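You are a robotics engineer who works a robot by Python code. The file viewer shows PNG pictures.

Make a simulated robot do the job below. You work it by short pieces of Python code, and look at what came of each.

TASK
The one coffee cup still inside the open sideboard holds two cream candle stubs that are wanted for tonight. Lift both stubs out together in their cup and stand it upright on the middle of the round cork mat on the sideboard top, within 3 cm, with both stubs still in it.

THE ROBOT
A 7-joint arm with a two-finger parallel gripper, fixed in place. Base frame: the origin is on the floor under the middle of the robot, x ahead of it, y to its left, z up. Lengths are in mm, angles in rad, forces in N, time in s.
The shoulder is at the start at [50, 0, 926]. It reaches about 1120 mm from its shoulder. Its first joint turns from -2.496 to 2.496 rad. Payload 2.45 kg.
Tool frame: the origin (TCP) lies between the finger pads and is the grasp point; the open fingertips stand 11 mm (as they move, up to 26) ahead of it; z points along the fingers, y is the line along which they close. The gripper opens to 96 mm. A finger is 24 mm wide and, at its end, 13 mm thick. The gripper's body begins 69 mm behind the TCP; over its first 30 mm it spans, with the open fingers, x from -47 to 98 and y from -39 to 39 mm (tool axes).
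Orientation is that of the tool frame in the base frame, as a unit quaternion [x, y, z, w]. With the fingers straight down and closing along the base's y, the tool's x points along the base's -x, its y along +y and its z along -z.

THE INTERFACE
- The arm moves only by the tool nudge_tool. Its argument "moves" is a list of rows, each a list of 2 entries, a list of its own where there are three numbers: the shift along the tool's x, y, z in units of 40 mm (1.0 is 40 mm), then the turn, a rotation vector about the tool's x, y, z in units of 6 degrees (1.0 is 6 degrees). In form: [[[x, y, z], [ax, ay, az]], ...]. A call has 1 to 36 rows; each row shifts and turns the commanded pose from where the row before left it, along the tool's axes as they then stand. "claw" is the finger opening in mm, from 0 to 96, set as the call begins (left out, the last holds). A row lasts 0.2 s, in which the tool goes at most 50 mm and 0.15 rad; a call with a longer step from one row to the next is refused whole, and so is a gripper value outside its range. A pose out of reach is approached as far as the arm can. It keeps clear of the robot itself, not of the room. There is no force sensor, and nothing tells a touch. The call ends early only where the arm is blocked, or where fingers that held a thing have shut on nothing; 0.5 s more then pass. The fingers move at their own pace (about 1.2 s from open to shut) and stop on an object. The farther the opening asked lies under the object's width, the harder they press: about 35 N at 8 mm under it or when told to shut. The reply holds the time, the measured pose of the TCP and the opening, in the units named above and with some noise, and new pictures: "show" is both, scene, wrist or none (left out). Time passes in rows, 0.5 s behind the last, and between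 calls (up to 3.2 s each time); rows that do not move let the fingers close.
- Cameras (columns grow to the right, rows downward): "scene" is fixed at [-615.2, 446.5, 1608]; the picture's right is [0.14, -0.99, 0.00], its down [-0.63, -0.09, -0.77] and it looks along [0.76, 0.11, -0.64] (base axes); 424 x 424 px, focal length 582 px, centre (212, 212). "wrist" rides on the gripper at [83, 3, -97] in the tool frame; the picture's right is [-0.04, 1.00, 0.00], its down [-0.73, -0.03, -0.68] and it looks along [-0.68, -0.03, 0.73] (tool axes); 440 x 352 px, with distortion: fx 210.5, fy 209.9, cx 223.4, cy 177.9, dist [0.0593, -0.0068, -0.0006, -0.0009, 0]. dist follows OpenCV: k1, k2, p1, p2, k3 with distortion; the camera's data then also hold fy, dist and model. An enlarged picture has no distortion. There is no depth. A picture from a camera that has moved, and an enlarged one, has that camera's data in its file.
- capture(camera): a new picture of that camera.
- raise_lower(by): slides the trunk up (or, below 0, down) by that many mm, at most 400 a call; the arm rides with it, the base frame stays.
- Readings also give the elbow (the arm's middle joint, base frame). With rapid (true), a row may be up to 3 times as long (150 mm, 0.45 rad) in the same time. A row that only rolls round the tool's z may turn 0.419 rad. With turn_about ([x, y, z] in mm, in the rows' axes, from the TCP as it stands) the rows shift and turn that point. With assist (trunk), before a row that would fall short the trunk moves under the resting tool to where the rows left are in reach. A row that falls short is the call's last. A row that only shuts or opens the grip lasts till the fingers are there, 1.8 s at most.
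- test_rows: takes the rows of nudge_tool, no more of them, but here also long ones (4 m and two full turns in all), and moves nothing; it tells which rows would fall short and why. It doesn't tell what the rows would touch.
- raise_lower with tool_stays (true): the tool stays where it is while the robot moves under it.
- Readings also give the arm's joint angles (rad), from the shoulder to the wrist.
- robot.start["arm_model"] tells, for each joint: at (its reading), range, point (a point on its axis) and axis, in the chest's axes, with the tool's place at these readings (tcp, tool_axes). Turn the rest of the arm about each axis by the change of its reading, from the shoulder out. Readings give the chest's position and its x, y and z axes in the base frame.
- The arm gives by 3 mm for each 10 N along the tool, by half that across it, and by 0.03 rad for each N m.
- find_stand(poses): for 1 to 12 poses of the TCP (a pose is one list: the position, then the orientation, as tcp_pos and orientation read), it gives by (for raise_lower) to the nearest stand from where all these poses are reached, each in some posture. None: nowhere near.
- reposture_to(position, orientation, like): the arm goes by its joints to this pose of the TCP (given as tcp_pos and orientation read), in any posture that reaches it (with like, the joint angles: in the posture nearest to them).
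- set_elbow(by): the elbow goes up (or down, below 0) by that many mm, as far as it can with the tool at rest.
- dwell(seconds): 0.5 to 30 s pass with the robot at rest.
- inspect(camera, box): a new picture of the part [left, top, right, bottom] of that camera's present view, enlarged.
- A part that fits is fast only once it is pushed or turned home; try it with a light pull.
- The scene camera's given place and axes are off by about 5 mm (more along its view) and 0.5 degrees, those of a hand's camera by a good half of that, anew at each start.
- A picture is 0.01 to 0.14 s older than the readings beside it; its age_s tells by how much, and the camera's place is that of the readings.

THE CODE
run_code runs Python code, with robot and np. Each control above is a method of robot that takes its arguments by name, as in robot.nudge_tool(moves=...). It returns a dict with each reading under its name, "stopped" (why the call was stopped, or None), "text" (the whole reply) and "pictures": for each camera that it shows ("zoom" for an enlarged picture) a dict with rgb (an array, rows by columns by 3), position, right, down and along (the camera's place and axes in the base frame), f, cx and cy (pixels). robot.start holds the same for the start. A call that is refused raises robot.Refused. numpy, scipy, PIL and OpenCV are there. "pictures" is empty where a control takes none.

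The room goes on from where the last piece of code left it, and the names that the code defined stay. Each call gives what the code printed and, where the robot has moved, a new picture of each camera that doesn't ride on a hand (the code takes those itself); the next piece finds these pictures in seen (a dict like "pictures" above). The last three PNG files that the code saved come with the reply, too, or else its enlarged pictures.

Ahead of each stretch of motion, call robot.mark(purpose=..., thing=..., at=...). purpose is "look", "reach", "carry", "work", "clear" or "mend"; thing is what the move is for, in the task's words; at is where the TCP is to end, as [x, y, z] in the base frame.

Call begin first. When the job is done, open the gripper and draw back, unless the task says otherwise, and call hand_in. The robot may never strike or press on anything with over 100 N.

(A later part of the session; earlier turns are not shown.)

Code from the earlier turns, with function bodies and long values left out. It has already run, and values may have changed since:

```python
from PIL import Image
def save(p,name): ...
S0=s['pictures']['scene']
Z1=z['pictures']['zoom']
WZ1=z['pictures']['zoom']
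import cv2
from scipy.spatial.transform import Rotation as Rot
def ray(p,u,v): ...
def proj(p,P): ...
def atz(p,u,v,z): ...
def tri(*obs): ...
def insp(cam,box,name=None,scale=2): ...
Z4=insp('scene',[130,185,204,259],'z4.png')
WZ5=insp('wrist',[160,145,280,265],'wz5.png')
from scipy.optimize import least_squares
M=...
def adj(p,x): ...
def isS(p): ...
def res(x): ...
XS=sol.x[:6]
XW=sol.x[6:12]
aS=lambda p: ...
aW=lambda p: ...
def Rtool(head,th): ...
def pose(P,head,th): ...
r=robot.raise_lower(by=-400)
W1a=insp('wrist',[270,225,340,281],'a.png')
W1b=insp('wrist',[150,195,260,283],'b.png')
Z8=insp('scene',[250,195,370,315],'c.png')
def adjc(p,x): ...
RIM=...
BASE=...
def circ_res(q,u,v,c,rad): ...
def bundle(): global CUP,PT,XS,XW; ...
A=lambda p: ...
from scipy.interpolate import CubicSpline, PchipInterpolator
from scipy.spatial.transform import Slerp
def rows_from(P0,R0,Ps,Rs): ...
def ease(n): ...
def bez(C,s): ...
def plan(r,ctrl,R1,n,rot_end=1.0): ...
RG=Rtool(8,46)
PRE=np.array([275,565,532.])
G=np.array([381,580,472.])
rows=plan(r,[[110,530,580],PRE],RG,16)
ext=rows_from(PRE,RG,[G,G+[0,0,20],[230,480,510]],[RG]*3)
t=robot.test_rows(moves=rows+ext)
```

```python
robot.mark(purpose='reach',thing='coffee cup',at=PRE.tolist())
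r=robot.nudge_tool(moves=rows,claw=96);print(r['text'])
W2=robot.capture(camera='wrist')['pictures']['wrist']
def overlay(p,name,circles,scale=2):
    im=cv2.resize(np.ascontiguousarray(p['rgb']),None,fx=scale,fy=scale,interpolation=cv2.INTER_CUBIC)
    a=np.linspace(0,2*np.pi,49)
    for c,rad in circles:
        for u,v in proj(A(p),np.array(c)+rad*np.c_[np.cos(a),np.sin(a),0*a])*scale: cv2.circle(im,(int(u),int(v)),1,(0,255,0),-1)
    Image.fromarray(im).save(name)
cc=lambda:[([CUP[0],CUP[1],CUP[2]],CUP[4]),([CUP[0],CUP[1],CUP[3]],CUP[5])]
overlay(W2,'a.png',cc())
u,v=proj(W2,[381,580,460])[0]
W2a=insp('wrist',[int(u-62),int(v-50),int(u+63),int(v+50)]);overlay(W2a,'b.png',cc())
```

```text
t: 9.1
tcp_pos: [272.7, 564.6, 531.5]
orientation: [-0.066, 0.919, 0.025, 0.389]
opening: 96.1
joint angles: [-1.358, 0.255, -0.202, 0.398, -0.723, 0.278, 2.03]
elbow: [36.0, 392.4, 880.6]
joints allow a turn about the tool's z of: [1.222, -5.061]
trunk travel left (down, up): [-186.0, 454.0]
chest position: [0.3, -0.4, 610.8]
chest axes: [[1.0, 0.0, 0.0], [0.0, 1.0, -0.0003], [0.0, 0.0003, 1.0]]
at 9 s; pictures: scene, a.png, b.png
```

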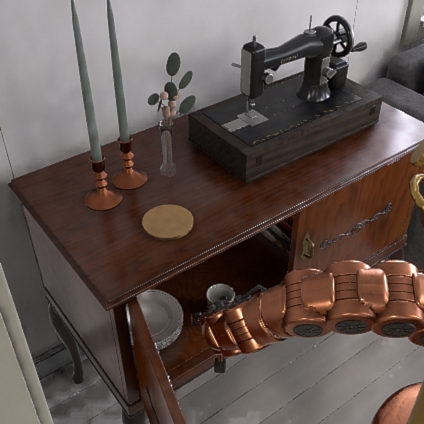

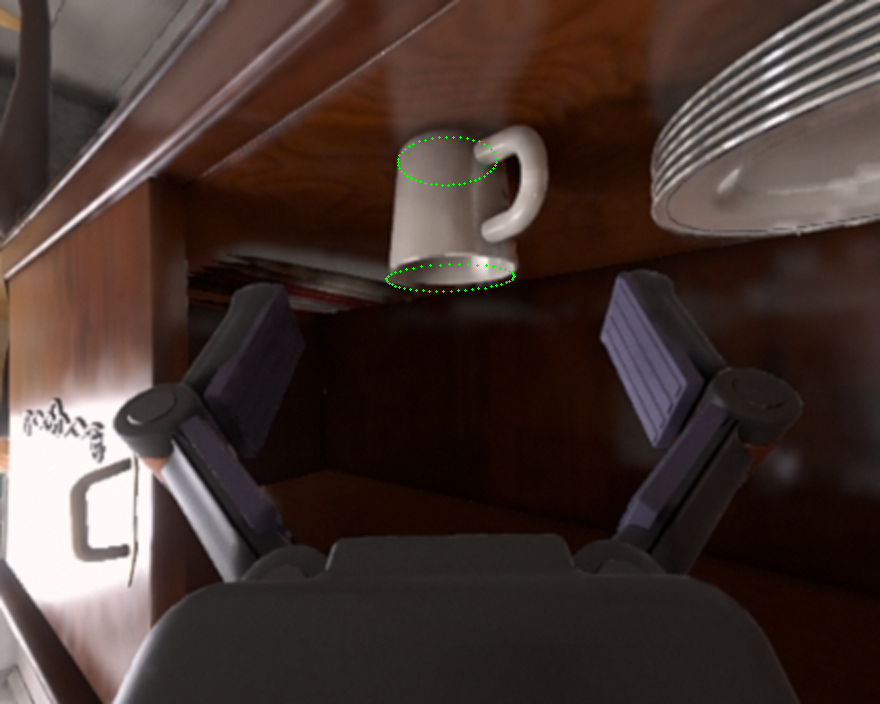

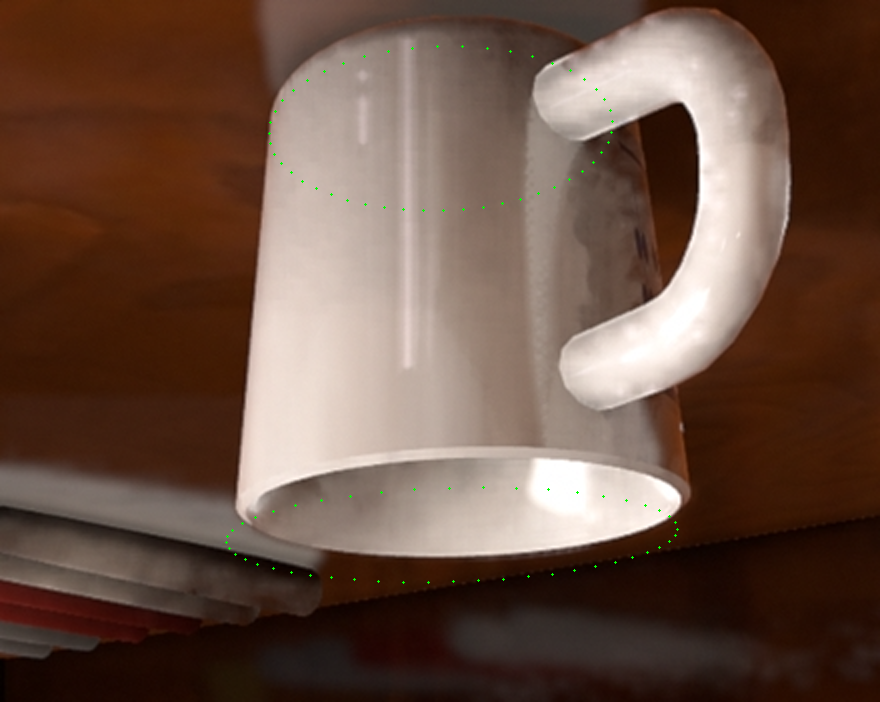

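```python
RIM+=[(W2a,236/2,508/2),(W2a,691/2,492/2),(W2a,450/2,557/2),(W2a,470/2,448/2),(W2a,340/2,460/2),(W2a,600/2,455/2)]
BASE+=[(W2a,450/2,16/2),(W2a,350/2,33/2),(W2a,300/2,64/2),(W2a,550/2,29/2)]
M['doorb'].append((W2,151/2,177/2))
M['htop'].append((W2,130/2,590/2))
M['hlow'].append((W2a,568/2,103/2))
bundle()
nn=np.array([0.703,0.711,0])
o,d=ray(A(W2),323/2,312/2);print('back corner',o+d*(420-o[2])/d[2])
for dist in (850,900,950):
    o,d=ray(A(W2),327/2,470/2);print(o+d*dist/np.hypot(*d[:2]))
Rc=Rot.from_quat(r['orientation']);wr=np.array(r['tcp_pos'])-Rc.apply([0,0,211]);print('wrist',wr,wr@nn,'elbow',np.array(r['elbow'])@nn, 'edge',PT['cl']@nn)
W2b=insp('wrist',[0,240,140,352],'a.png')
Z9=insp('scene',[170,220,370,420],'b.png')
```

```text
cost 15.316598338442574 [-0.743  1.94   3.288  0.    -0.008 -0.004 -0.14   2.923  5.01   0.     0.    -0.001]
cup [386.53  582.836 488.815 424.655  35.806  28.282] [1.254 2.767 1.608 1.758 0.236 1.139]
wick [393.448 577.252 464.402] [8.51  3.093 9.542]
cu [ 71.402 749.769 783.362] [1.803 2.985 2.376]
cl [ 59.984 751.491 775.87 ] [1.812 3.001 2.5  ]
cs1 [364.687 848.996 896.036] [3.222 3.474 1.858]
cs2 [447.084 810.239 896.061] [3.905 3.496 1.925]
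cs1b [364.557 849.043 787.43 ] [3.262 3.457 2.357]
doorb [429.021 406.487 423.956] [2.446 2.87  2.422]
plinth [768.876  67.748 420.776] [5.248 3.779 3.819]
foot [767.437  94.725   0.42 ] [3.646 3.756 2.861]
htop [448.358 383.497 676.411] [1.769 2.849 1.89 ]
hbot [448.355 383.419 576.212] [1.84  2.858 2.369]
hlow [355.983 595.693 437.703] [1.94  2.805 1.742]
back corner [1079.156  394.377  420.   ]
[990.093 412.666 735.951]
[1039.43   404.548  747.307]
[1088.766  396.43   758.664]
wrist [122.665 544.088 678.434] 473.0796416033962 elbow 304.3044 edge 576.4787155638232
at 9 s; pictures: a.png, b.png
```

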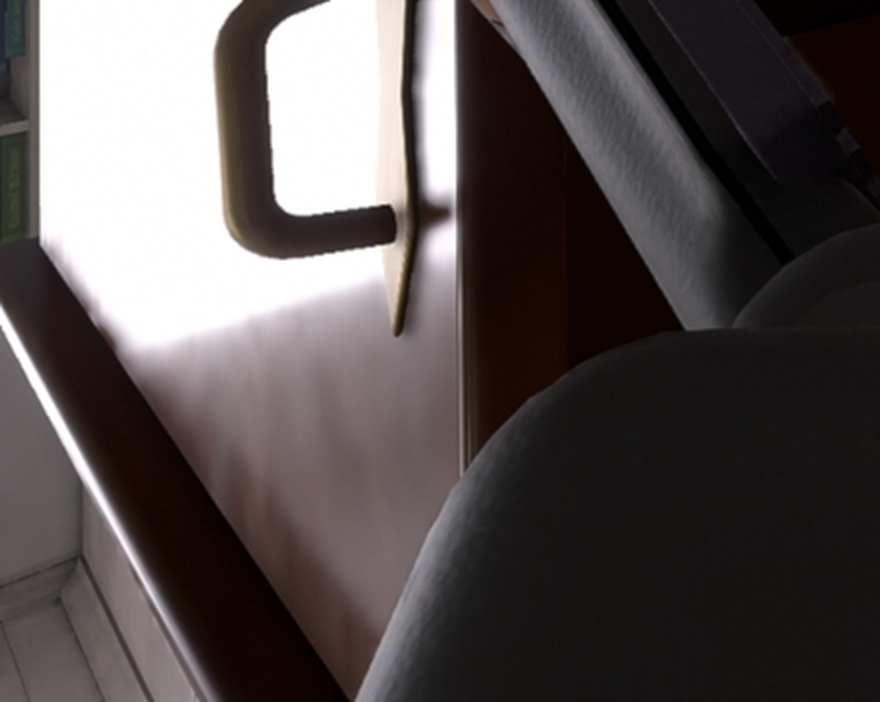

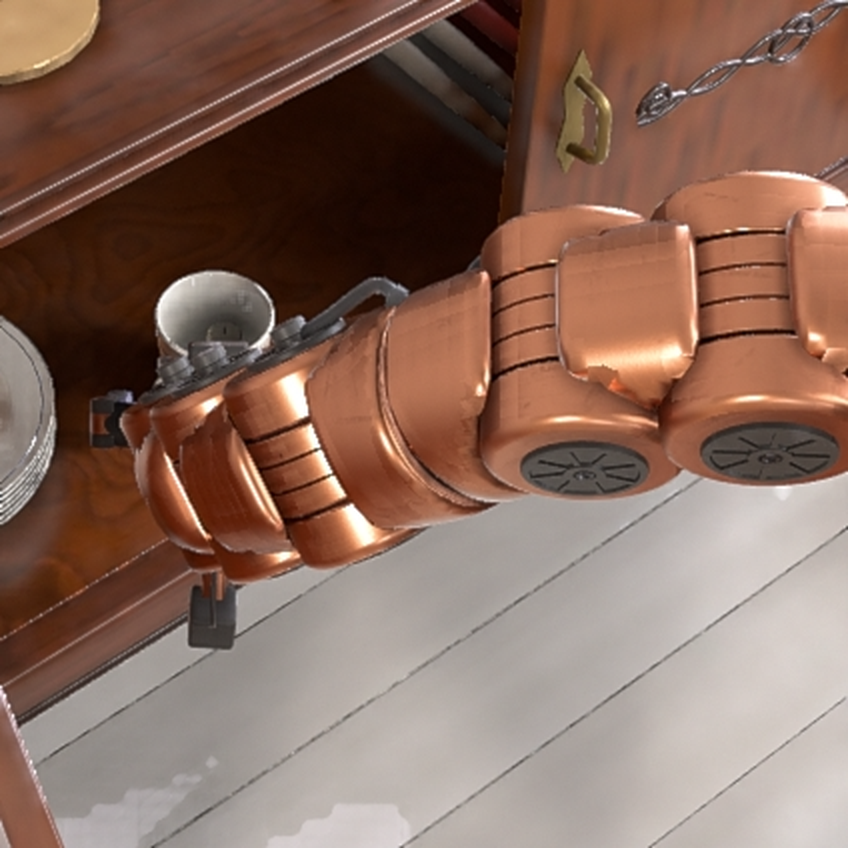

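```python
G=np.array([385.5,581.5,470.])
robot.mark(purpose='reach',thing='coffee cup',at=G.tolist())
rows=plan(r,[[340,575,512],G],RG,9)
r=robot.nudge_tool(moves=rows);print(r['text'])
W3=robot.capture(camera='wrist')['pictures']['wrist'];overlay(W3,'a.png',cc())
Z10=insp('scene',[160,230,300,370],'b.png')
```

```text
t: 11.3
tcp_pos: [386.8, 582.7, 471.3]
orientation: [-0.064, 0.917, 0.029, 0.393]
opening: 96.1
joint angles: [-1.129, 0.319, -0.209, 0.358, -0.897, 0.244, 2.056]
elbow: [131.4, 423.1, 820.8]
joints allow a turn about the tool's z of: [1.222, -5.061]
trunk travel left (down, up): [-186.0, 454.0]
chest position: [0.0, 1.6, 611.3]
chest axes: [[1.0, 0.0, 0.0], [0.0, 1.0, -0.0003], [0.0, 0.0003, 1.0]]
at 11 s; pictures: scene, a.png, b.png
```

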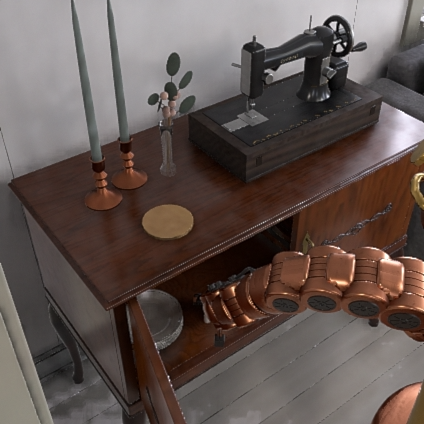

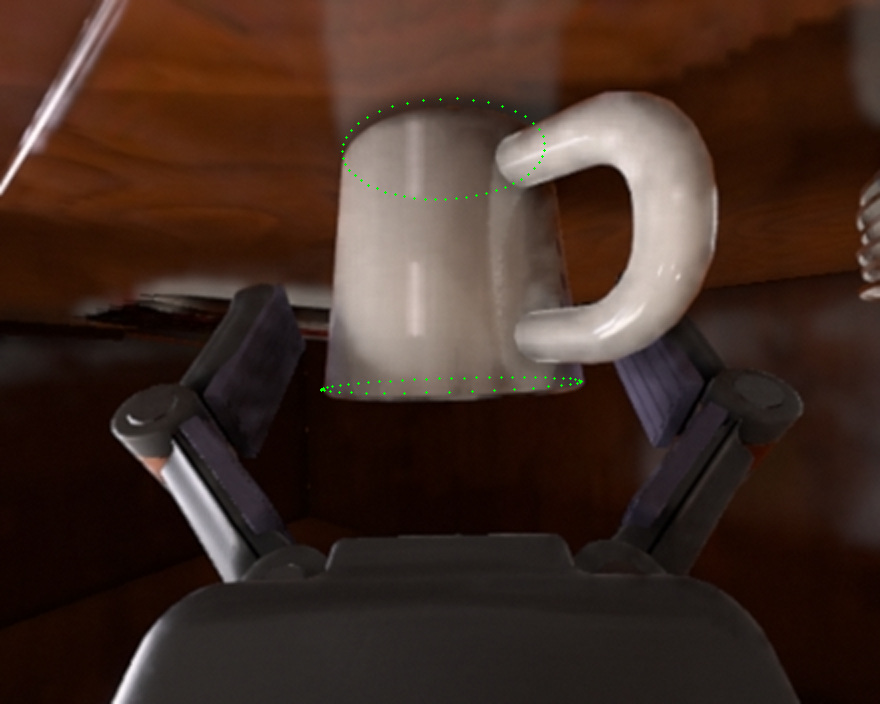

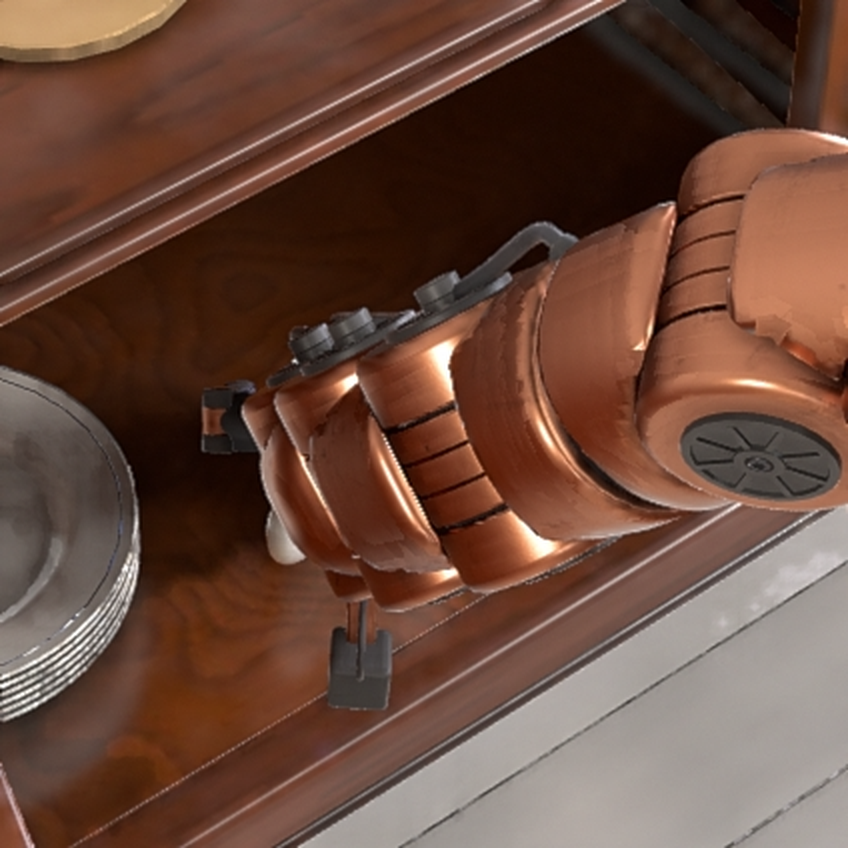

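```python
r=robot.nudge_tool(moves=[[[0,0,0],[0,0,0]]],claw=56);print(r['text'])
rG=r
W4=robot.capture(camera='wrist')['pictures']['wrist'];overlay(W4,'a.png',cc())
```

```text
t: 12.5
tcp_pos: [386.8, 583.0, 471.2]
orientation: [-0.064, 0.917, 0.029, 0.393]
opening: 70.1
joint angles: [-1.129, 0.319, -0.209, 0.356, -0.897, 0.244, 2.056]
elbow: [131.4, 423.1, 820.8]
joints allow a turn about the tool's z of: [1.222, -5.061]
trunk travel left (down, up): [-186.0, 454.0]
chest position: [0.0, 1.6, 611.3]
chest axes: [[1.0, 0.0, 0.0001], [0.0, 1.0, -0.0003], [-0.0001, 0.0003, 1.0]]
at 13 s; pictures: scene, a.png
```

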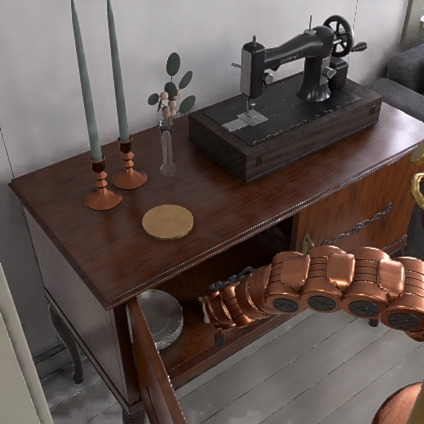

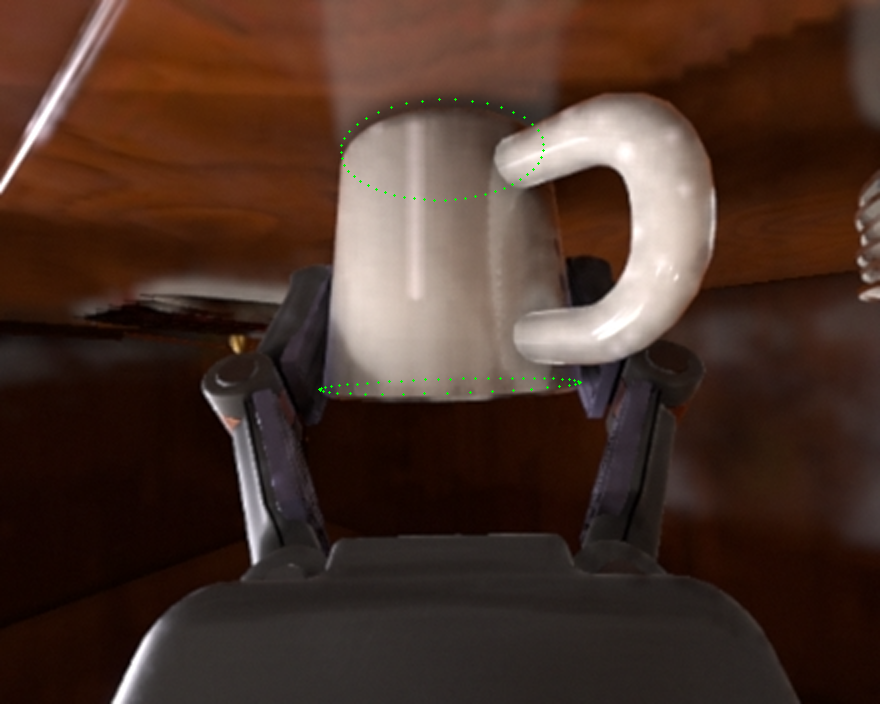

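```python
MAT=atz(A(Z4),216,207,792);print(MAT)
def spline_plan(r,pts,R1,n,rot=(0,1),ramp=0.2):
    P=np.array([r['tcp_pos']]+[list(p) for p in pts],float);R0=Rot.from_quat(r['orientation'])
    d=np.r_[0,np.cumsum(np.linalg.norm(np.diff(P,axis=0),axis=1))];cs=CubicSpline(d/d[-1],P,bc_type='natural')
    t=(np.arange(n)+.5)/n;v=np.minimum(1,np.minimum(t,1-t)/ramp+0.08);ss=np.cumsum(v)/v.sum()
    sl=Slerp([0,1],Rot.concatenate([R0,R1]));sm=lambda x:x*x*(3-2*x)
    Ps=cs(ss);Rs=[sl(sm(np.clip((s-rot[0])/(rot[1]-rot[0]),0,1))) for s in ss]
    return rows_from(P[0],R0,Ps,Rs),Ps
RGm=Rot.from_quat(rG['orientation']);RP=Rot.from_euler('z',27,degrees=True)*RGm
HOV=np.array([MAT[0]-3,MAT[1]-6,866])
rows,Ps=spline_plan(r,[[373,570,489],[320,515,503],[258,452,545],[235,445,650],[225,467,780],[233,515,872],[272,615,893],HOV],RP,36,rot=(0.3,0.95))
print(np.c_[Ps,Ps@nn].round(0));print(max(np.linalg.norm(a)*40 for a,b in rows))
print(robot.test_rows(moves=rows)['text'])
```

```text
[304.165 687.344 792.   ]
[[385. 581. 474. 684.]
 [381. 578. 479. 679.]
 [376. 573. 486. 671.]
 [368. 565. 493. 660.]
 [357. 554. 498. 644.]
 [342. 539. 501. 624.]
 [325. 520. 502. 598.]
 [307. 501. 506. 572.]
 [290. 483. 514. 547.]
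 [274. 467. 525. 525.]
 [261. 455. 540. 507.]
 [251. 447. 559. 494.]
 [244. 443. 582. 487.]
 [240. 442. 607. 483.]
 [237. 443. 633. 482.]
 [234. 446. 658. 482.]
 [232. 449. 683. 482.]
 [230. 452. 707. 483.]
 [228. 456. 730. 484.]
 [226. 461. 754. 486.]
 [225. 466. 778. 490.]
 [225. 474. 802. 495.]
 [225. 483. 826. 502.]
 [227. 495. 848. 511.]
 [231. 509. 867. 525.]
 [237. 528. 881. 542.]
 [245. 549. 890. 563.]
 [254. 572. 895. 586.]
 [264. 596. 895. 610.]
 [274. 619. 892. 633.]
 [282. 638. 887. 651.]
 [288. 652. 880. 666.]
 [293. 664. 875. 678.]
 [297. 673. 871. 687.]
 [300. 678. 868. 693.]
 [301. 681. 866. 696.]]
26.457233487037687
would fall short: row 34 (row 34: the arm would meet the robot's body; short by 7.0 mm and 0.0 rad; another posture of the arm reaches the last pose; with assist the robot looks for a place from which the rows are in reach)
at 13 s; pictures: scene
```

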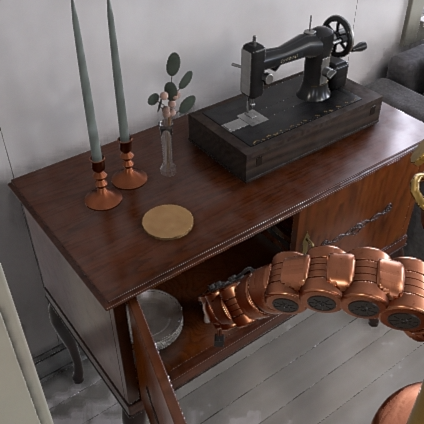

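```python
for dh in (0,10,20,27,35,45,55):
    Rp=Rot.from_euler('z',dh,degrees=True)*RGm
    rw,_=spline_plan(r,[[373,570,489],[320,515,503],[258,452,545],[235,445,650],[225,467,780],[233,515,872],[272,615,893],HOV],Rp,32,rot=(0.3,0.95))
    ext=rows_from(HOV,Rp,[[MAT[0]+8,MAT[1]+8,834],np.array([MAT[0],MAT[1],838])-Rp.apply([0,0,130])],[Rp]*2)
    print(dh,robot.test_rows(moves=rw+ext)['text'])
```

```text
0 would fall short: row 29, 30, 31, 32, 33, 34 (row 29: joint 6 at its end (1 is at the shoulder); short by 11.0 mm and 0.0 rad; the last pose is in reach with the trunk moved by 100.0 mm; with assist the robot looks for a place from which the rows are in reach)
10 would fall short: row 27, 34 (row 27: the arm would meet the robot's body; short by 8.0 mm and 0.0 rad; the last pose is in reach with the trunk moved by 50.0 mm; with assist the robot looks for a place from which the rows are in reach)
20 would fall short: row 29 (row 29: the arm would meet the robot's body; short by 15.0 mm and 0.0 rad; another posture of the arm reaches the last pose; with assist the robot looks for a place from which the rows are in reach)
27 would fall short: row 30 (row 30: the arm would meet the robot's body; short by 5.0 mm and 0.0 rad; another posture of the arm reaches the last pose; with assist the robot looks for a place from which the rows are in reach)
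35 every row is in reach
45 every row is in reach
55 every row is in reach
at 13 s; pictures: scene
```

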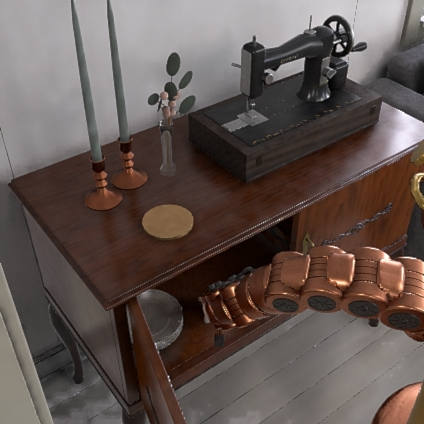

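```python
RP=Rot.from_euler('z',45,degrees=True)*RGm
rows,Ps=spline_plan(r,[[375,572,489],[320,515,505],[258,452,545],[235,445,650],[225,467,780],[233,515,872],[272,615,893],HOV],RP,36,rot=(0.28,0.92))
tt=robot.test_rows(moves=rows)['text'];print(tt)
if tt.startswith('every'):
    robot.mark(purpose='carry',thing='coffee cup with both candle stubs',at=[304,687,839])
    r=robot.nudge_tool(moves=rows);print(r['text'])
    W5=robot.capture(camera='wrist')['pictures']['wrist'];overlay(W5,'a.png',[(MAT,55)])
    Z11=insp('scene',[115,150,225,260]);overlay(Z11,'b.png',[(MAT,55),(np.array(r['tcp_pos'])+[0,0,19],35.8)])
```

```text
every row is in reach
t: 15.3
tcp_pos: [307.6, 499.8, 509.9]
orientation: [-0.063, 0.916, 0.031, 0.394]
opening: 55.9
joint angles: [-1.375, 0.229, -0.143, 0.483, -1.08, 0.223, 2.365]
elbow: [61.0, 370.4, 881.5]
joints allow a turn about the tool's z of: [0.698, -5.411]
trunk travel left (down, up): [-186.0, 454.0]
chest position: [0.2, -0.1, 610.7]
chest axes: [[1.0, 0.0, 0.0001], [0.0, 1.0, -0.0003], [-0.0001, 0.0003, 1.0]]
stopped in row 9: the held thing left the tool; the commanded pose is now the measured one
at 15 s; pictures: scene, a.png, b.png
```

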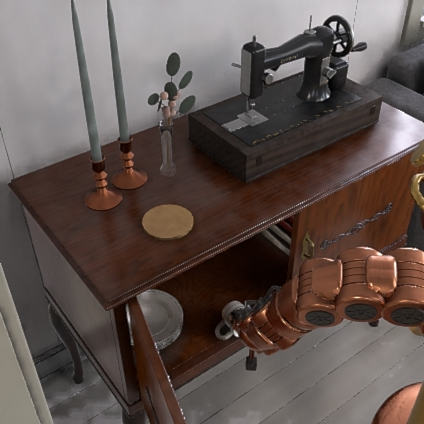

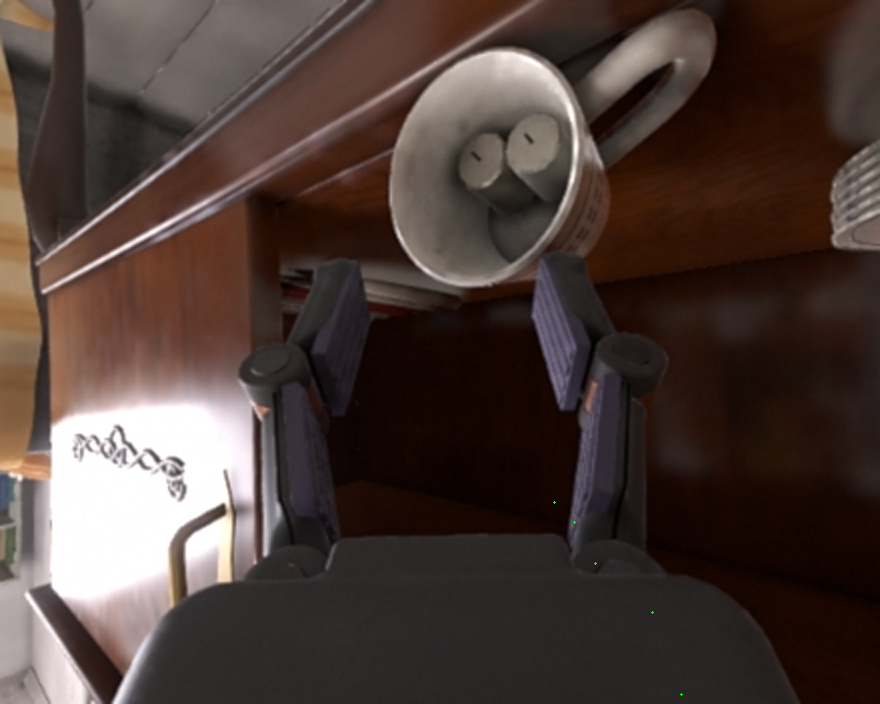

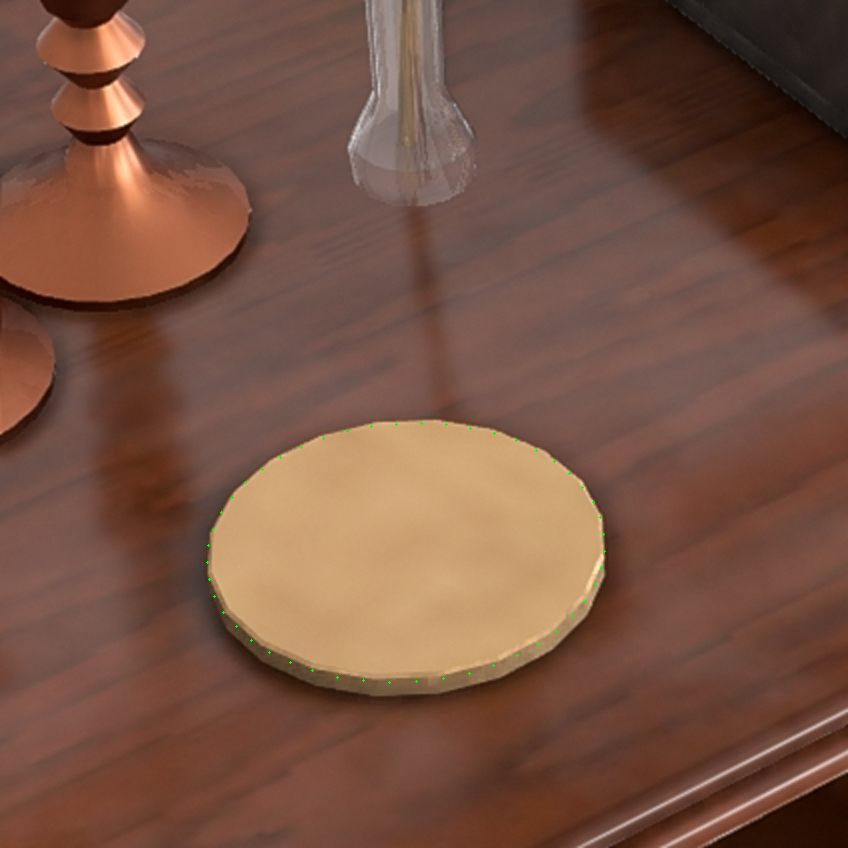

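```python
c=robot.capture(camera='wrist');print(c['text']);W6=c['pictures']['wrist'];overlay(W6,'a.png',[])
W6a=insp('wrist',[180,0,370,152],'b.png')
Z12=insp('scene',[195,280,275,360],'c.png')
```

```text
taken
at 15 s; pictures: a.png, b.png, c.png
```

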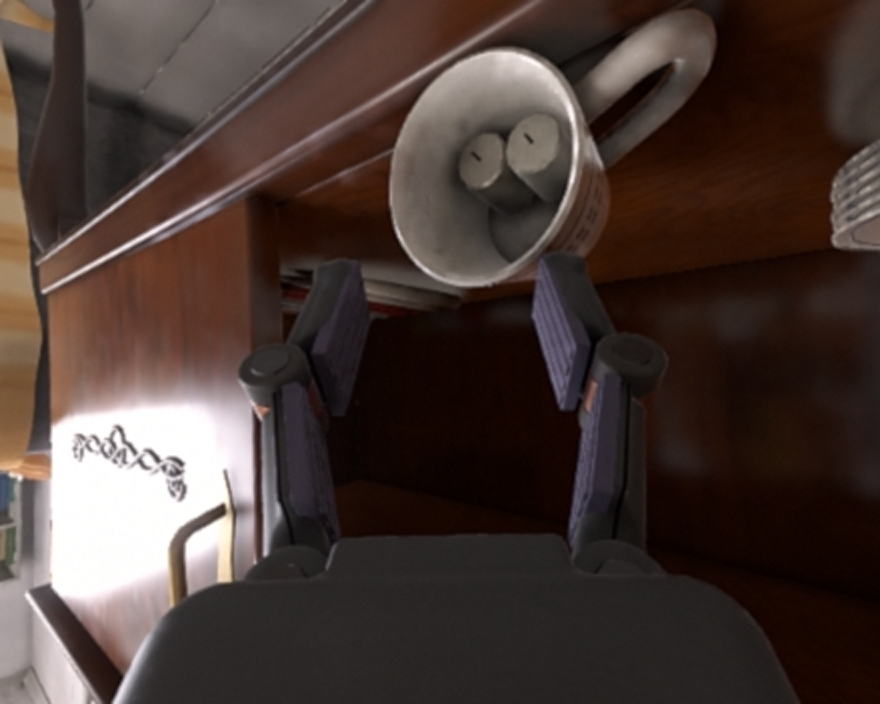

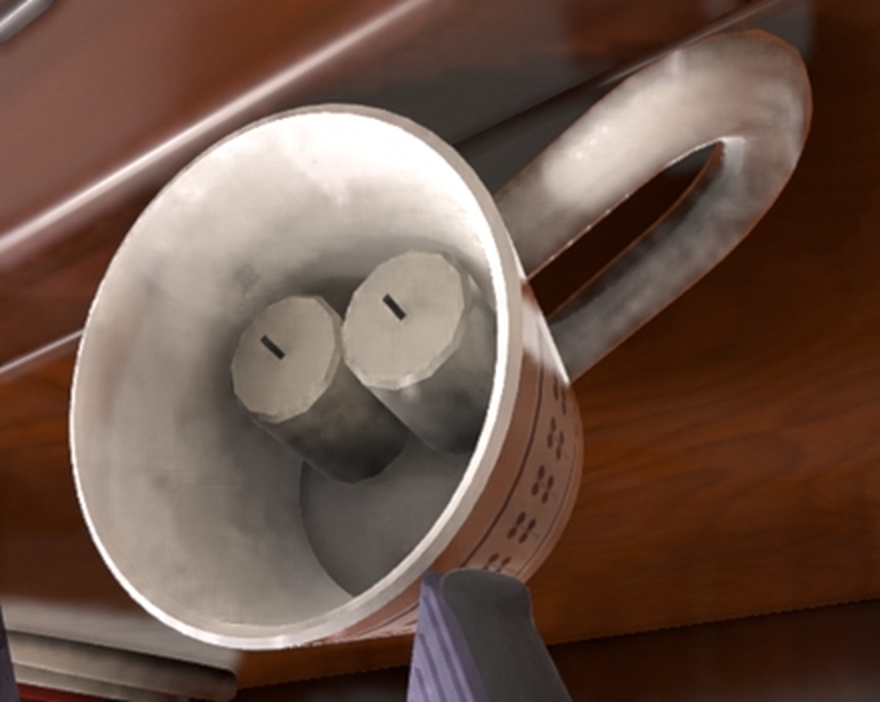

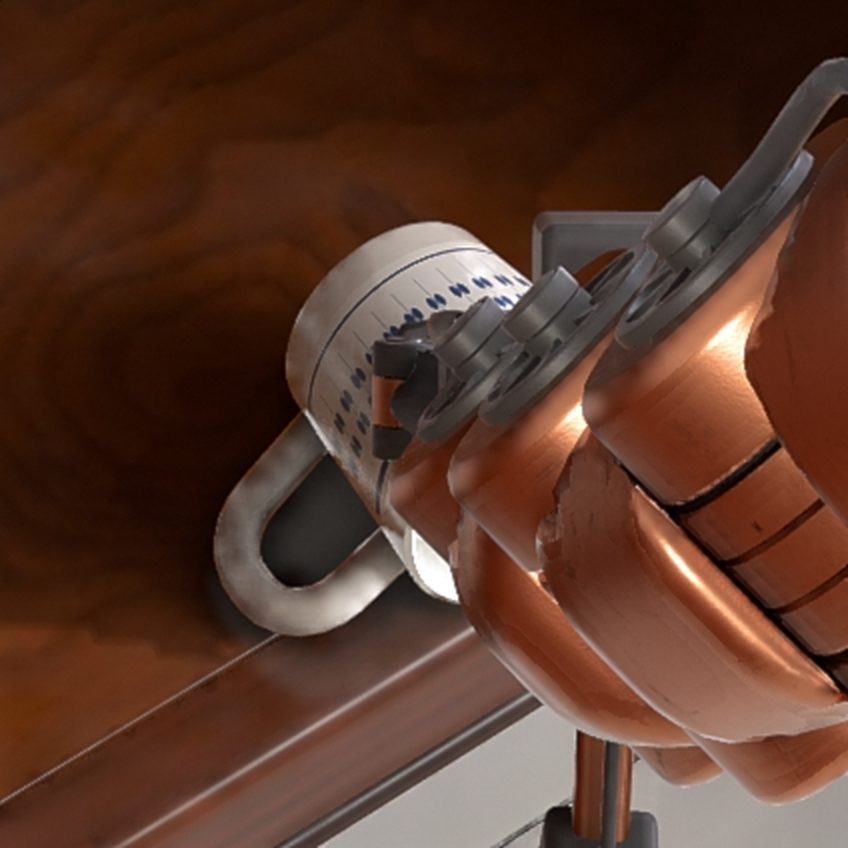

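```python
rimpts=np.array([(70,410),(78,340),(105,265),(150,200),(220,140),(290,110),(340,103),(400,118),(450,148),(490,200),(515,270),(524,330),(515,410),(490,485),(440,560),(380,612),(320,640),(255,650),(190,636),(130,592),(88,520)])/2
def frame(az,el):
    a=np.array([np.cos(az)*np.cos(el),np.sin(az)*np.cos(el),np.sin(el)]) # into the cup
    rt=np.array([np.sin(az),-np.cos(az),0]);up=np.cross(rt,a);return a,rt,up
def circ3(c,rad,az,el,n=721):
    a,rt,up=frame(az,el);t=np.linspace(0,2*np.pi,n)
    return c+rad*(np.outer(np.cos(t),up)+np.outer(np.sin(t),rt))
def dres(q,C,u,v):
    pts=proj(q,C);i=np.argmin(((pts[:-1]-[u,v])**2).sum(1));t=pts[i+1]-pts[i];t/=np.linalg.norm(t);d=np.array([u,v])-pts[i]
    return t[0]*d[1]-t[1]*d[0]
basepts=np.array([(582,450),(572,510),(545,560),(575,400)])/2
sbase=np.array([(287,350),(300,300),(340,255),(390,228),(440,222)])/2
srim=np.array([(412,575),(450,601)])/2
def f(x):
    a,_,_=frame(x[3],x[4]);C=circ3(x[:3],35.8,x[3],x[4]);B=circ3(x[:3]+a*x[5],x[6],x[3],x[4])
    return [dres(A(W6a),C,*p) for p in rimpts]+[dres(A(W6a),B,*p)/2 for p in basepts]+[dres(A(Z12),B,*p)/4 for p in sbase]+[dres(A(Z12),C,*p)/4 for p in srim]+[(x[5]-63)/2,(x[6]-30)/2]
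s=least_squares(f,[325,520,458,.56,0,63,30],x_scale=[1,1,1,.01,.01,1,1]);LY=s.x;print(s.cost,LY,np.degrees(LY[3:5]),LY[:3]@nn);print(s.fun.round(1))
def ov3(p,name,Cs,scale=2):
    im=cv2.resize(np.ascontiguousarray(p['rgb']),None,fx=scale,fy=scale,interpolation=cv2.INTER_CUBIC)
    for C in Cs:
        for u,v in proj(A(p),C)*scale: cv2.circle(im,(int(u),int(v)),1,(0,255,0),-1)
    Image.fromarray(im).save(name)
a,rt,up=frame(*LY[3:5]);CS=[circ3(LY[:3],35.8,*LY[3:5],60),circ3(LY[:3]+a*LY[5],LY[6],*LY[3:5],60)]
ov3(W6a,'a.png',CS);ov3(Z12,'b.png',CS)
Image.fromarray(np.clip((W4['rgb'][30:260,90:370]/255.)**0.6*255,0,255).astype(np.uint8)).resize((1120,920),Image.LANCZOS).save('c.png')
```

```text
3.53417576397222 [322.631 511.818 457.369   0.689  -0.108  63.371  29.43 ] [39.466 -6.181] 590.7123485135157
[ 0.3 -0.6 -0.8  0.2  0.7  0.3 -0.8  0.1 -0.5  0.2  1.  -0.1  0.1 -0.6 -0.3  0.   0.4  0.  -0.2  0.1  0.7  0.3 -0.4 -0.7  0.6  0.3 -0.4 -0.2  0.2  0.5 -0.1
 -0.3  0.2 -0.3]
at 15 s; pictures: a.png, b.png, c.png
```

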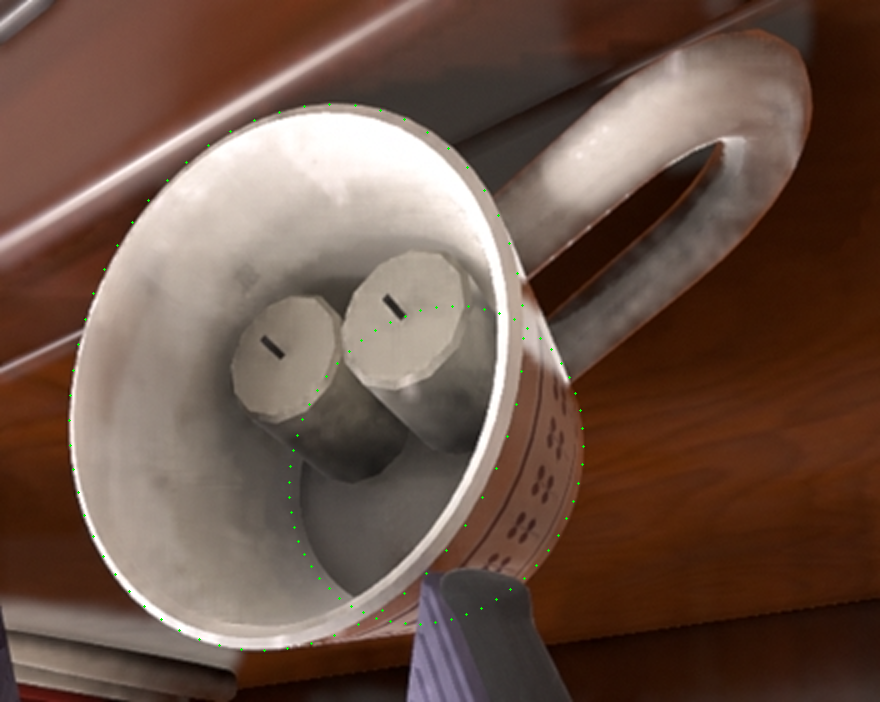

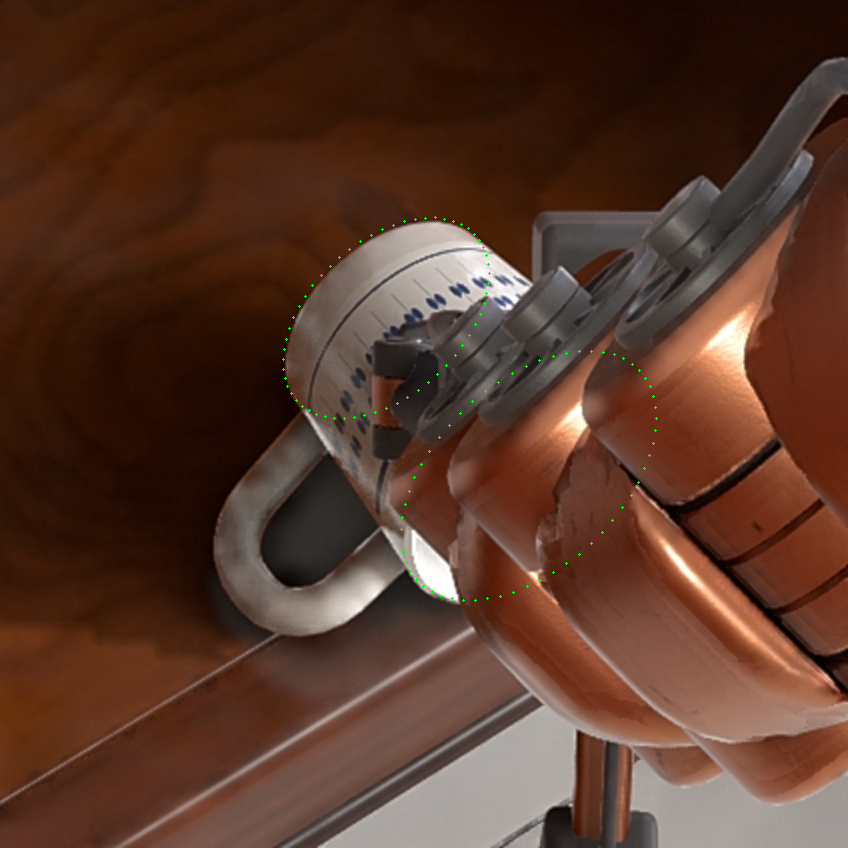

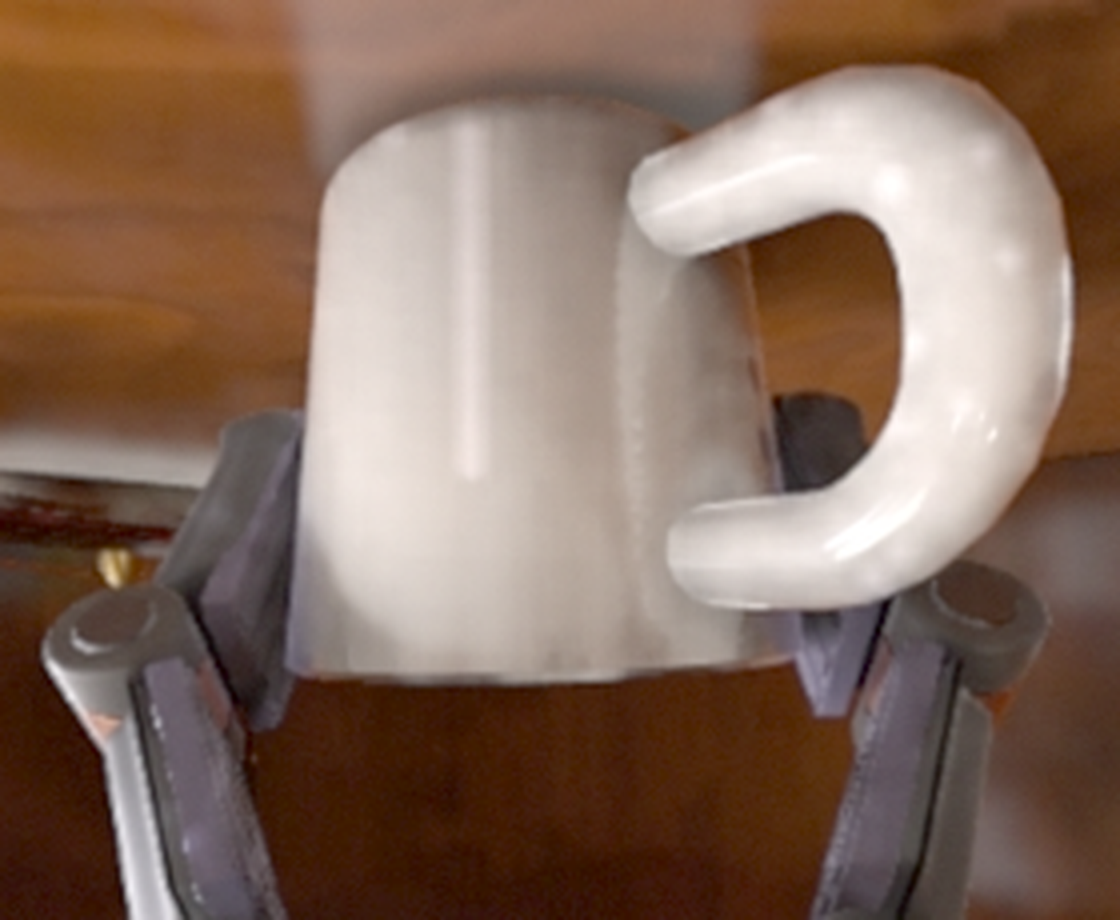

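```python
TAP=np.radians(5.6)
def pinch(psi,depth,L=None):
    L=LY if L is None else L
    a,rt,up=frame(*L[3:5]);ps=np.radians(psi);rad=np.cos(ps)*up+np.sin(ps)*rt
    z=a*np.cos(TAP)-rad*np.sin(TAP);y=-(rad*np.cos(TAP)+a*np.sin(TAP));x=np.cross(y,z)
    return L[:3]+rad*33.5+z*depth,Rot.from_matrix(np.c_[x,y,z])
def right_by(R,deg,yaw=0,L=None):
    L=LY if L is None else L
    a,rt,up=frame(*L[3:5]);return Rot.from_euler('z',yaw,degrees=True)*Rot.from_rotvec(-rt*np.radians(deg))*R
P0=np.array(r['tcp_pos']);R0=Rot.from_quat(r['orientation'])
for psi in (0,25,45,65,90):
    Pp,Rp=pinch(psi,-48);Pg,_=pinch(psi,3)
    print(psi,Pg,Rp.apply([1,0,0]),right_by(Rp,83.8).apply([0,0,1]),np.degrees((R0.inv()*Rp).magnitude()))
    for yaw in (0,-45,-80):
        Ps=[P0+[-5,-5,20],Pp,Pg,Pg+[0,0,30],[265,440,570],[245,430,750],[245,470,900],[310,650,900],[310,650,850],[310,650,920]]
        Rf=right_by(Rp,83.8,yaw)
        Rs=[R0,Rp,Rp,right_by(Rp,25),right_by(Rp,70),right_by(Rp,83.8,yaw/2),Rf,Rf,Rf,Rf]
        print('   ',yaw,robot.test_rows(moves=rows_from(P0,R0,Ps,Rs))['text'])
```

```text
0 [327.683 515.977 490.062] [ 0.636 -0.772 -0.   ] [-0.075 -0.062 -0.995] 111.30391128252246
    0 would fall short: row 2, 7, 8, 9, 10 (row 2: the arm would meet the robot's body; short by 2.0 mm and 0.122 rad; the last pose is in reach with the trunk moved by 350.0 mm; with assist the robot looks for a place from which the rows are in reach)
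    -45 would fall short: row 2, 7, 8, 9, 10 (row 2: the arm would meet the robot's body; short by 2.0 mm and 0.122 rad; the last pose is in reach with the trunk moved by 300.0 mm; with assist the robot looks for a place from which the rows are in reach)
    -80 would fall short: row 2, 7, 8, 9, 10 (row 2: the arm would meet the robot's body; short by 2.0 mm and 0.122 rad; the last pose is in reach with the trunk moved by 250.0 mm; with assist the robot looks for a place from which the rows are in reach)
25 [336.345 504.93  486.969] [ 0.541 -0.729 -0.42 ] [-0.094 -0.024 -0.995] 90.4922279480133
    0 would fall short: row 2, 3, 7, 8, 9, 10 (row 2: the arm would meet the robot's body; short by 7.0 mm and 0.262 rad; the last pose is in reach with the trunk moved by 350.0 mm; with assist the robot looks for a place from which the rows are in reach)
    -45 would fall short: row 2, 3, 7, 8, 9, 10 (row 2: the arm would meet the robot's body; short by 7.0 mm and 0.262 rad; the last pose is in reach with the trunk moved by 300.0 mm; with assist the robot looks for a place from which the rows are in reach)
    -80 would fall short: row 2, 3, 7, 8, 9, 10 (row 2: the arm would meet the robot's body; short by 7.0 mm and 0.262 rad; the last pose is in reach with the trunk moved by 250.0 mm; with assist the robot looks for a place from which the rows are in reach)
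45 [341.8   497.184 480.392] [ 0.391 -0.594 -0.703] [-0.097  0.01  -0.995] 75.2218517763228
    0 would fall short: row 2, 3, 4, 5, 6, 7, 8, 9, 10 (row 2: joint 4 at its end (1 is at the shoulder); short by 13.0 mm and 0.314 rad; the last pose is in reach with the trunk moved by 300.0 mm; with assist the robot looks for a place from which the rows are in reach)
    -45 would fall short: row 2, 3, 4, 5, 6, 7, 8, 9, 10 (row 2: joint 4 at its end (1 is at the shoulder); short by 13.0 mm and 0.314 rad; the last pose is in reach with the trunk moved by 250.0 mm; with assist the robot looks for a place from which the rows are in reach)
    -80 would fall short: row 2, 3, 4, 5, 6, 7, 8, 9, 10 (row 2: joint 4 at its end (1 is at the shoulder); short by 13.0 mm and 0.314 rad; the last pose is in reach with the trunk moved by 250.0 mm; with assist the robot looks for a place from which the rows are in reach)
65 [345.219 491.431 471.   ] [ 0.193 -0.388 -0.901] [-0.088  0.042 -0.995] 62.21180167428223
    0 would fall short: row 2, 3, 4, 7, 8, 9, 10 (row 2: joint 4, 7 at its end (1 is at the shoulder); short by 21.0 mm and 0.349 rad; the last pose is in reach with the trunk moved by 300.0 mm; with assist the robot looks for a place from which the rows are in reach)
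    -45 would fall short: row 2, 3, 4, 6, 7, 8, 9, 10 (row 2: joint 4, 7 at its end (1 is at the shoulder); short by 21.0 mm and 0.349 rad; the last pose is in reach with the trunk moved by 250.0 mm; with assist the robot looks for a place from which the rows are in reach)
    -80 would fall short: row 2, 3, 4, 6, 7, 8, 9, 10 (row 2: joint 4, 7 at its end (1 is at the shoulder); short by 21.0 mm and 0.349 rad; the last pose is in reach with the trunk moved by 200.0 mm; with assist the robot looks for a place from which the rows are in reach)
90 [346.03  488.069 457.048] [-0.083 -0.068 -0.994] [-0.062  0.076 -0.995] 51.808127543094926
    0 would fall short: row 2, 3, 4, 6, 7, 8, 9, 10 (row 2: joint 4, 7 at its end (1 is at the shoulder); short by 35.0 mm and 0.384 rad; the last pose is in reach with the trunk moved by 250.0 mm; with assist the robot looks for a place from which the rows are in reach)
    -45 would fall short: row 2, 3, 4, 6, 7, 8, 9, 10 (row 2: joint 4, 7 at its end (1 is at the shoulder); short by 35.0 mm and 0.384 rad; the last pose is in reach with the trunk moved by 250.0 mm; with assist the robot looks for a place from which the rows are in reach)
    -80 would fall short: row 2, 3, 4, 6, 7, 8, 9, 10 (row 2: joint 4, 7 at its end (1 is at the shoulder); short by 35.0 mm and 0.384 rad; the last pose is in reach with the trunk moved by 250.0 mm; with assist the robot looks for a place from which the rows are in reach)
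at 15 s; pictures: scene
```

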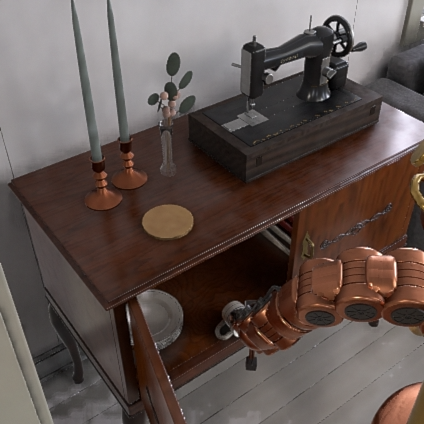

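```python
for psi in (-45,-20,0,25,45):
    Pp,Rp=pinch(psi,-45);Pg,_=pinch(psi,3)
    for dz in (0,80,160,260,340):
        Ps=[P0+[-5,-5,20],Pp,Pg,Pg+[0,0,30],[265,440,570]]
        Ps=[np.array(p)-[0,0,dz] for p in Ps]
        Rs=[R0,Rp,Rp,right_by(Rp,25),right_by(Rp,83.8)]
        print(psi,dz,robot.test_rows(moves=rows_from(P0,R0,Ps,Rs))['text'][:130])
```

```text
-45 0 would fall short: row 5 (row 5: the arm would meet the robot's body; short by 102.0 mm and 0.873 rad; another posture of the arm r
-45 80 every row is in reach
-45 160 every row is in reach
-45 260 every row is in reach
-45 340 would fall short: row 2, 3 (row 2: joint 2 at its end (1 is at the shoulder); short by 13.0 mm and 0.541 rad; another posture of t
-20 0 would fall short: row 5 (row 5: the arm would meet the robot's body; short by 97.0 mm and 0.873 rad; another posture of the arm re
-20 80 every row is in reach
-20 160 every row is in reach
-20 260 every row is in reach
-20 340 every row is in reach
0 0 would fall short: row 2 (row 2: the arm would meet the robot's body; short by 2.0 mm and 0.105 rad; another posture of the arm rea
0 80 every row is in reach
0 160 every row is in reach
0 260 every row is in reach
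0 340 every row is in reach
25 0 would fall short: row 2 (row 2: the arm would meet the robot's body; short by 7.0 mm and 0.244 rad; another posture of the arm rea
25 80 every row is in reach
25 160 every row is in reach
25 260 every row is in reach
25 340 every row is in reach
45 0 would fall short: row 2, 4, 5 (row 2: joint 4 at its end (1 is at the shoulder); short by 12.0 mm and 0.297 rad; another posture o
45 80 every row is in reach
45 160 every row is in reach
45 260 every row is in reach
45 340 would fall short: row 2, 3, 5 (row 2: joint 2 at its end (1 is at the shoulder); short by 4.0 mm and 0.052 rad; another posture of
at 15 s; pictures: scene
```

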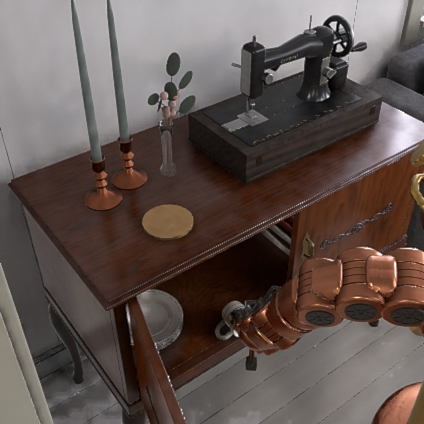

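```python
V=atz(A(Z11),413/2,165/2,783);print('vase',V)
for u,v in [(445,298),(585,295),(520,160),(575,215)]:
    o,d=ray(A(S0),u/3,v/3);print(o+d*(V[0]-o[0])/d[0])
for (u,v),k in [((188,0),'cs1'),((325,0),'cs2')]:
    o,d=ray(A(S0),u/3,v/3);print(k,o+d*(PT[k][0]-o[0])/d[0])
a,rt,up=frame(*LY[3:5])
for (u,v),w in [((287,358),130),((406,320),142)]:
    o,d=ray(A(W6a),u/2,v/2)
    for dep in (10,15,20,25,30):
        X=o+d*((LY[:3]+a*dep-o)@a)/(d@a);q=X-LY[:3];rs=w/4/W6a['f']*((X-o)@A(W6a)['along'])
        print(dep,round(q@rt,1),round(q@up,1),'r',round(rs,1),'gap',round(33.3-dep*.1-np.hypot(q@rt,q@up)-rs,1))
for psi in (0,20):
  Pp,Rp=pinch(psi,-45);Pg,_=pinch(psi,3)
  for yaw in (-60,-90,-120):
    Rf=right_by(Rp,83.8,yaw)
    Ps=[np.array(p)-[0,0,140] for p in [P0+[-5,-5,20],Pp,Pg,Pg+[0,0,30],[250,420,570]]]+[np.array(p)-[0,0,400] for p in ([250,420,830],[250,470,900],[305,655,900],[305,655,850],[305,655,920])]
    Rs=[R0,Rp,Rp,right_by(Rp,25),right_by(Rp,83.8)]+[right_by(Rp,83.8),right_by(Rp,83.8,yaw/2),Rf,Rf,Rf]
    print(psi,yaw,robot.test_rows(moves=rows_from(P0,R0,Ps,Rs))['text'][:200])
```

```text
vase [494.088 726.561 783.   ]
[494.088 762.249 974.261]
[494.088 657.729 985.275]
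[ 494.088  701.029 1085.811]
[ 494.088  663.51  1047.507]
cs1 [ 364.687  867.118 1233.201]
cs2 [ 447.084  811.312 1206.771]
10 1.1 -7.6 r 9.7 gap 14.9
15 3.6 -9.6 r 10.0 gap 11.6
20 6.0 -11.5 r 10.4 gap 7.9
25 8.5 -13.5 r 10.7 gap 4.1
30 11.0 -15.5 r 11.1 gap 0.2
10 -17.6 -7.5 r 9.9 gap 3.3
15 -15.8 -9.5 r 10.2 gap 3.2
20 -14.0 -11.5 r 10.6 gap 2.6
25 -12.2 -13.5 r 10.9 gap 1.7
30 -10.4 -15.4 r 11.3 gap 0.4
0 -60 would fall short: row 8, 9, 10 (row 8: joint 5, 7 at its end (1 is at the shoulder); short by 33.0 mm and 0.087 rad; another posture of the arm reaches the last pose; with assist the robot looks for a
0 -90 would fall short: row 8, 9, 10 (row 8: joint 7 at its end (1 is at the shoulder); short by 107.0 mm and 0.454 rad; another posture of the arm reaches the last pose; with assist the robot looks for a p
0 -120 would fall short: row 8, 9, 10 (row 8: joint 7 at its end (1 is at the shoulder); short by 146.0 mm and 0.803 rad; another posture of the arm reaches the last pose; with assist the robot looks for a p
20 -60 would fall short: row 8, 9, 10 (row 8: joint 7 at its end (1 is at the shoulder); short by 103.0 mm and 0.279 rad; another posture of the arm reaches the last pose; with assist the robot looks for a p
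20 -90 would fall short: row 8, 9, 10 (row 8: joint 7 at its end (1 is at the shoulder); short by 149.0 mm and 0.611 rad; another posture of the arm reaches the last pose; with assist the robot looks for a p
20 -120 would fall short: row 8, 9, 10 (row 8: joint 7 at its end (1 is at the shoulder); short by 180.0 mm and 0.96 rad; another posture of the arm reaches the last pose; with assist the robot looks for a pl
at 15 s; pictures: scene
```

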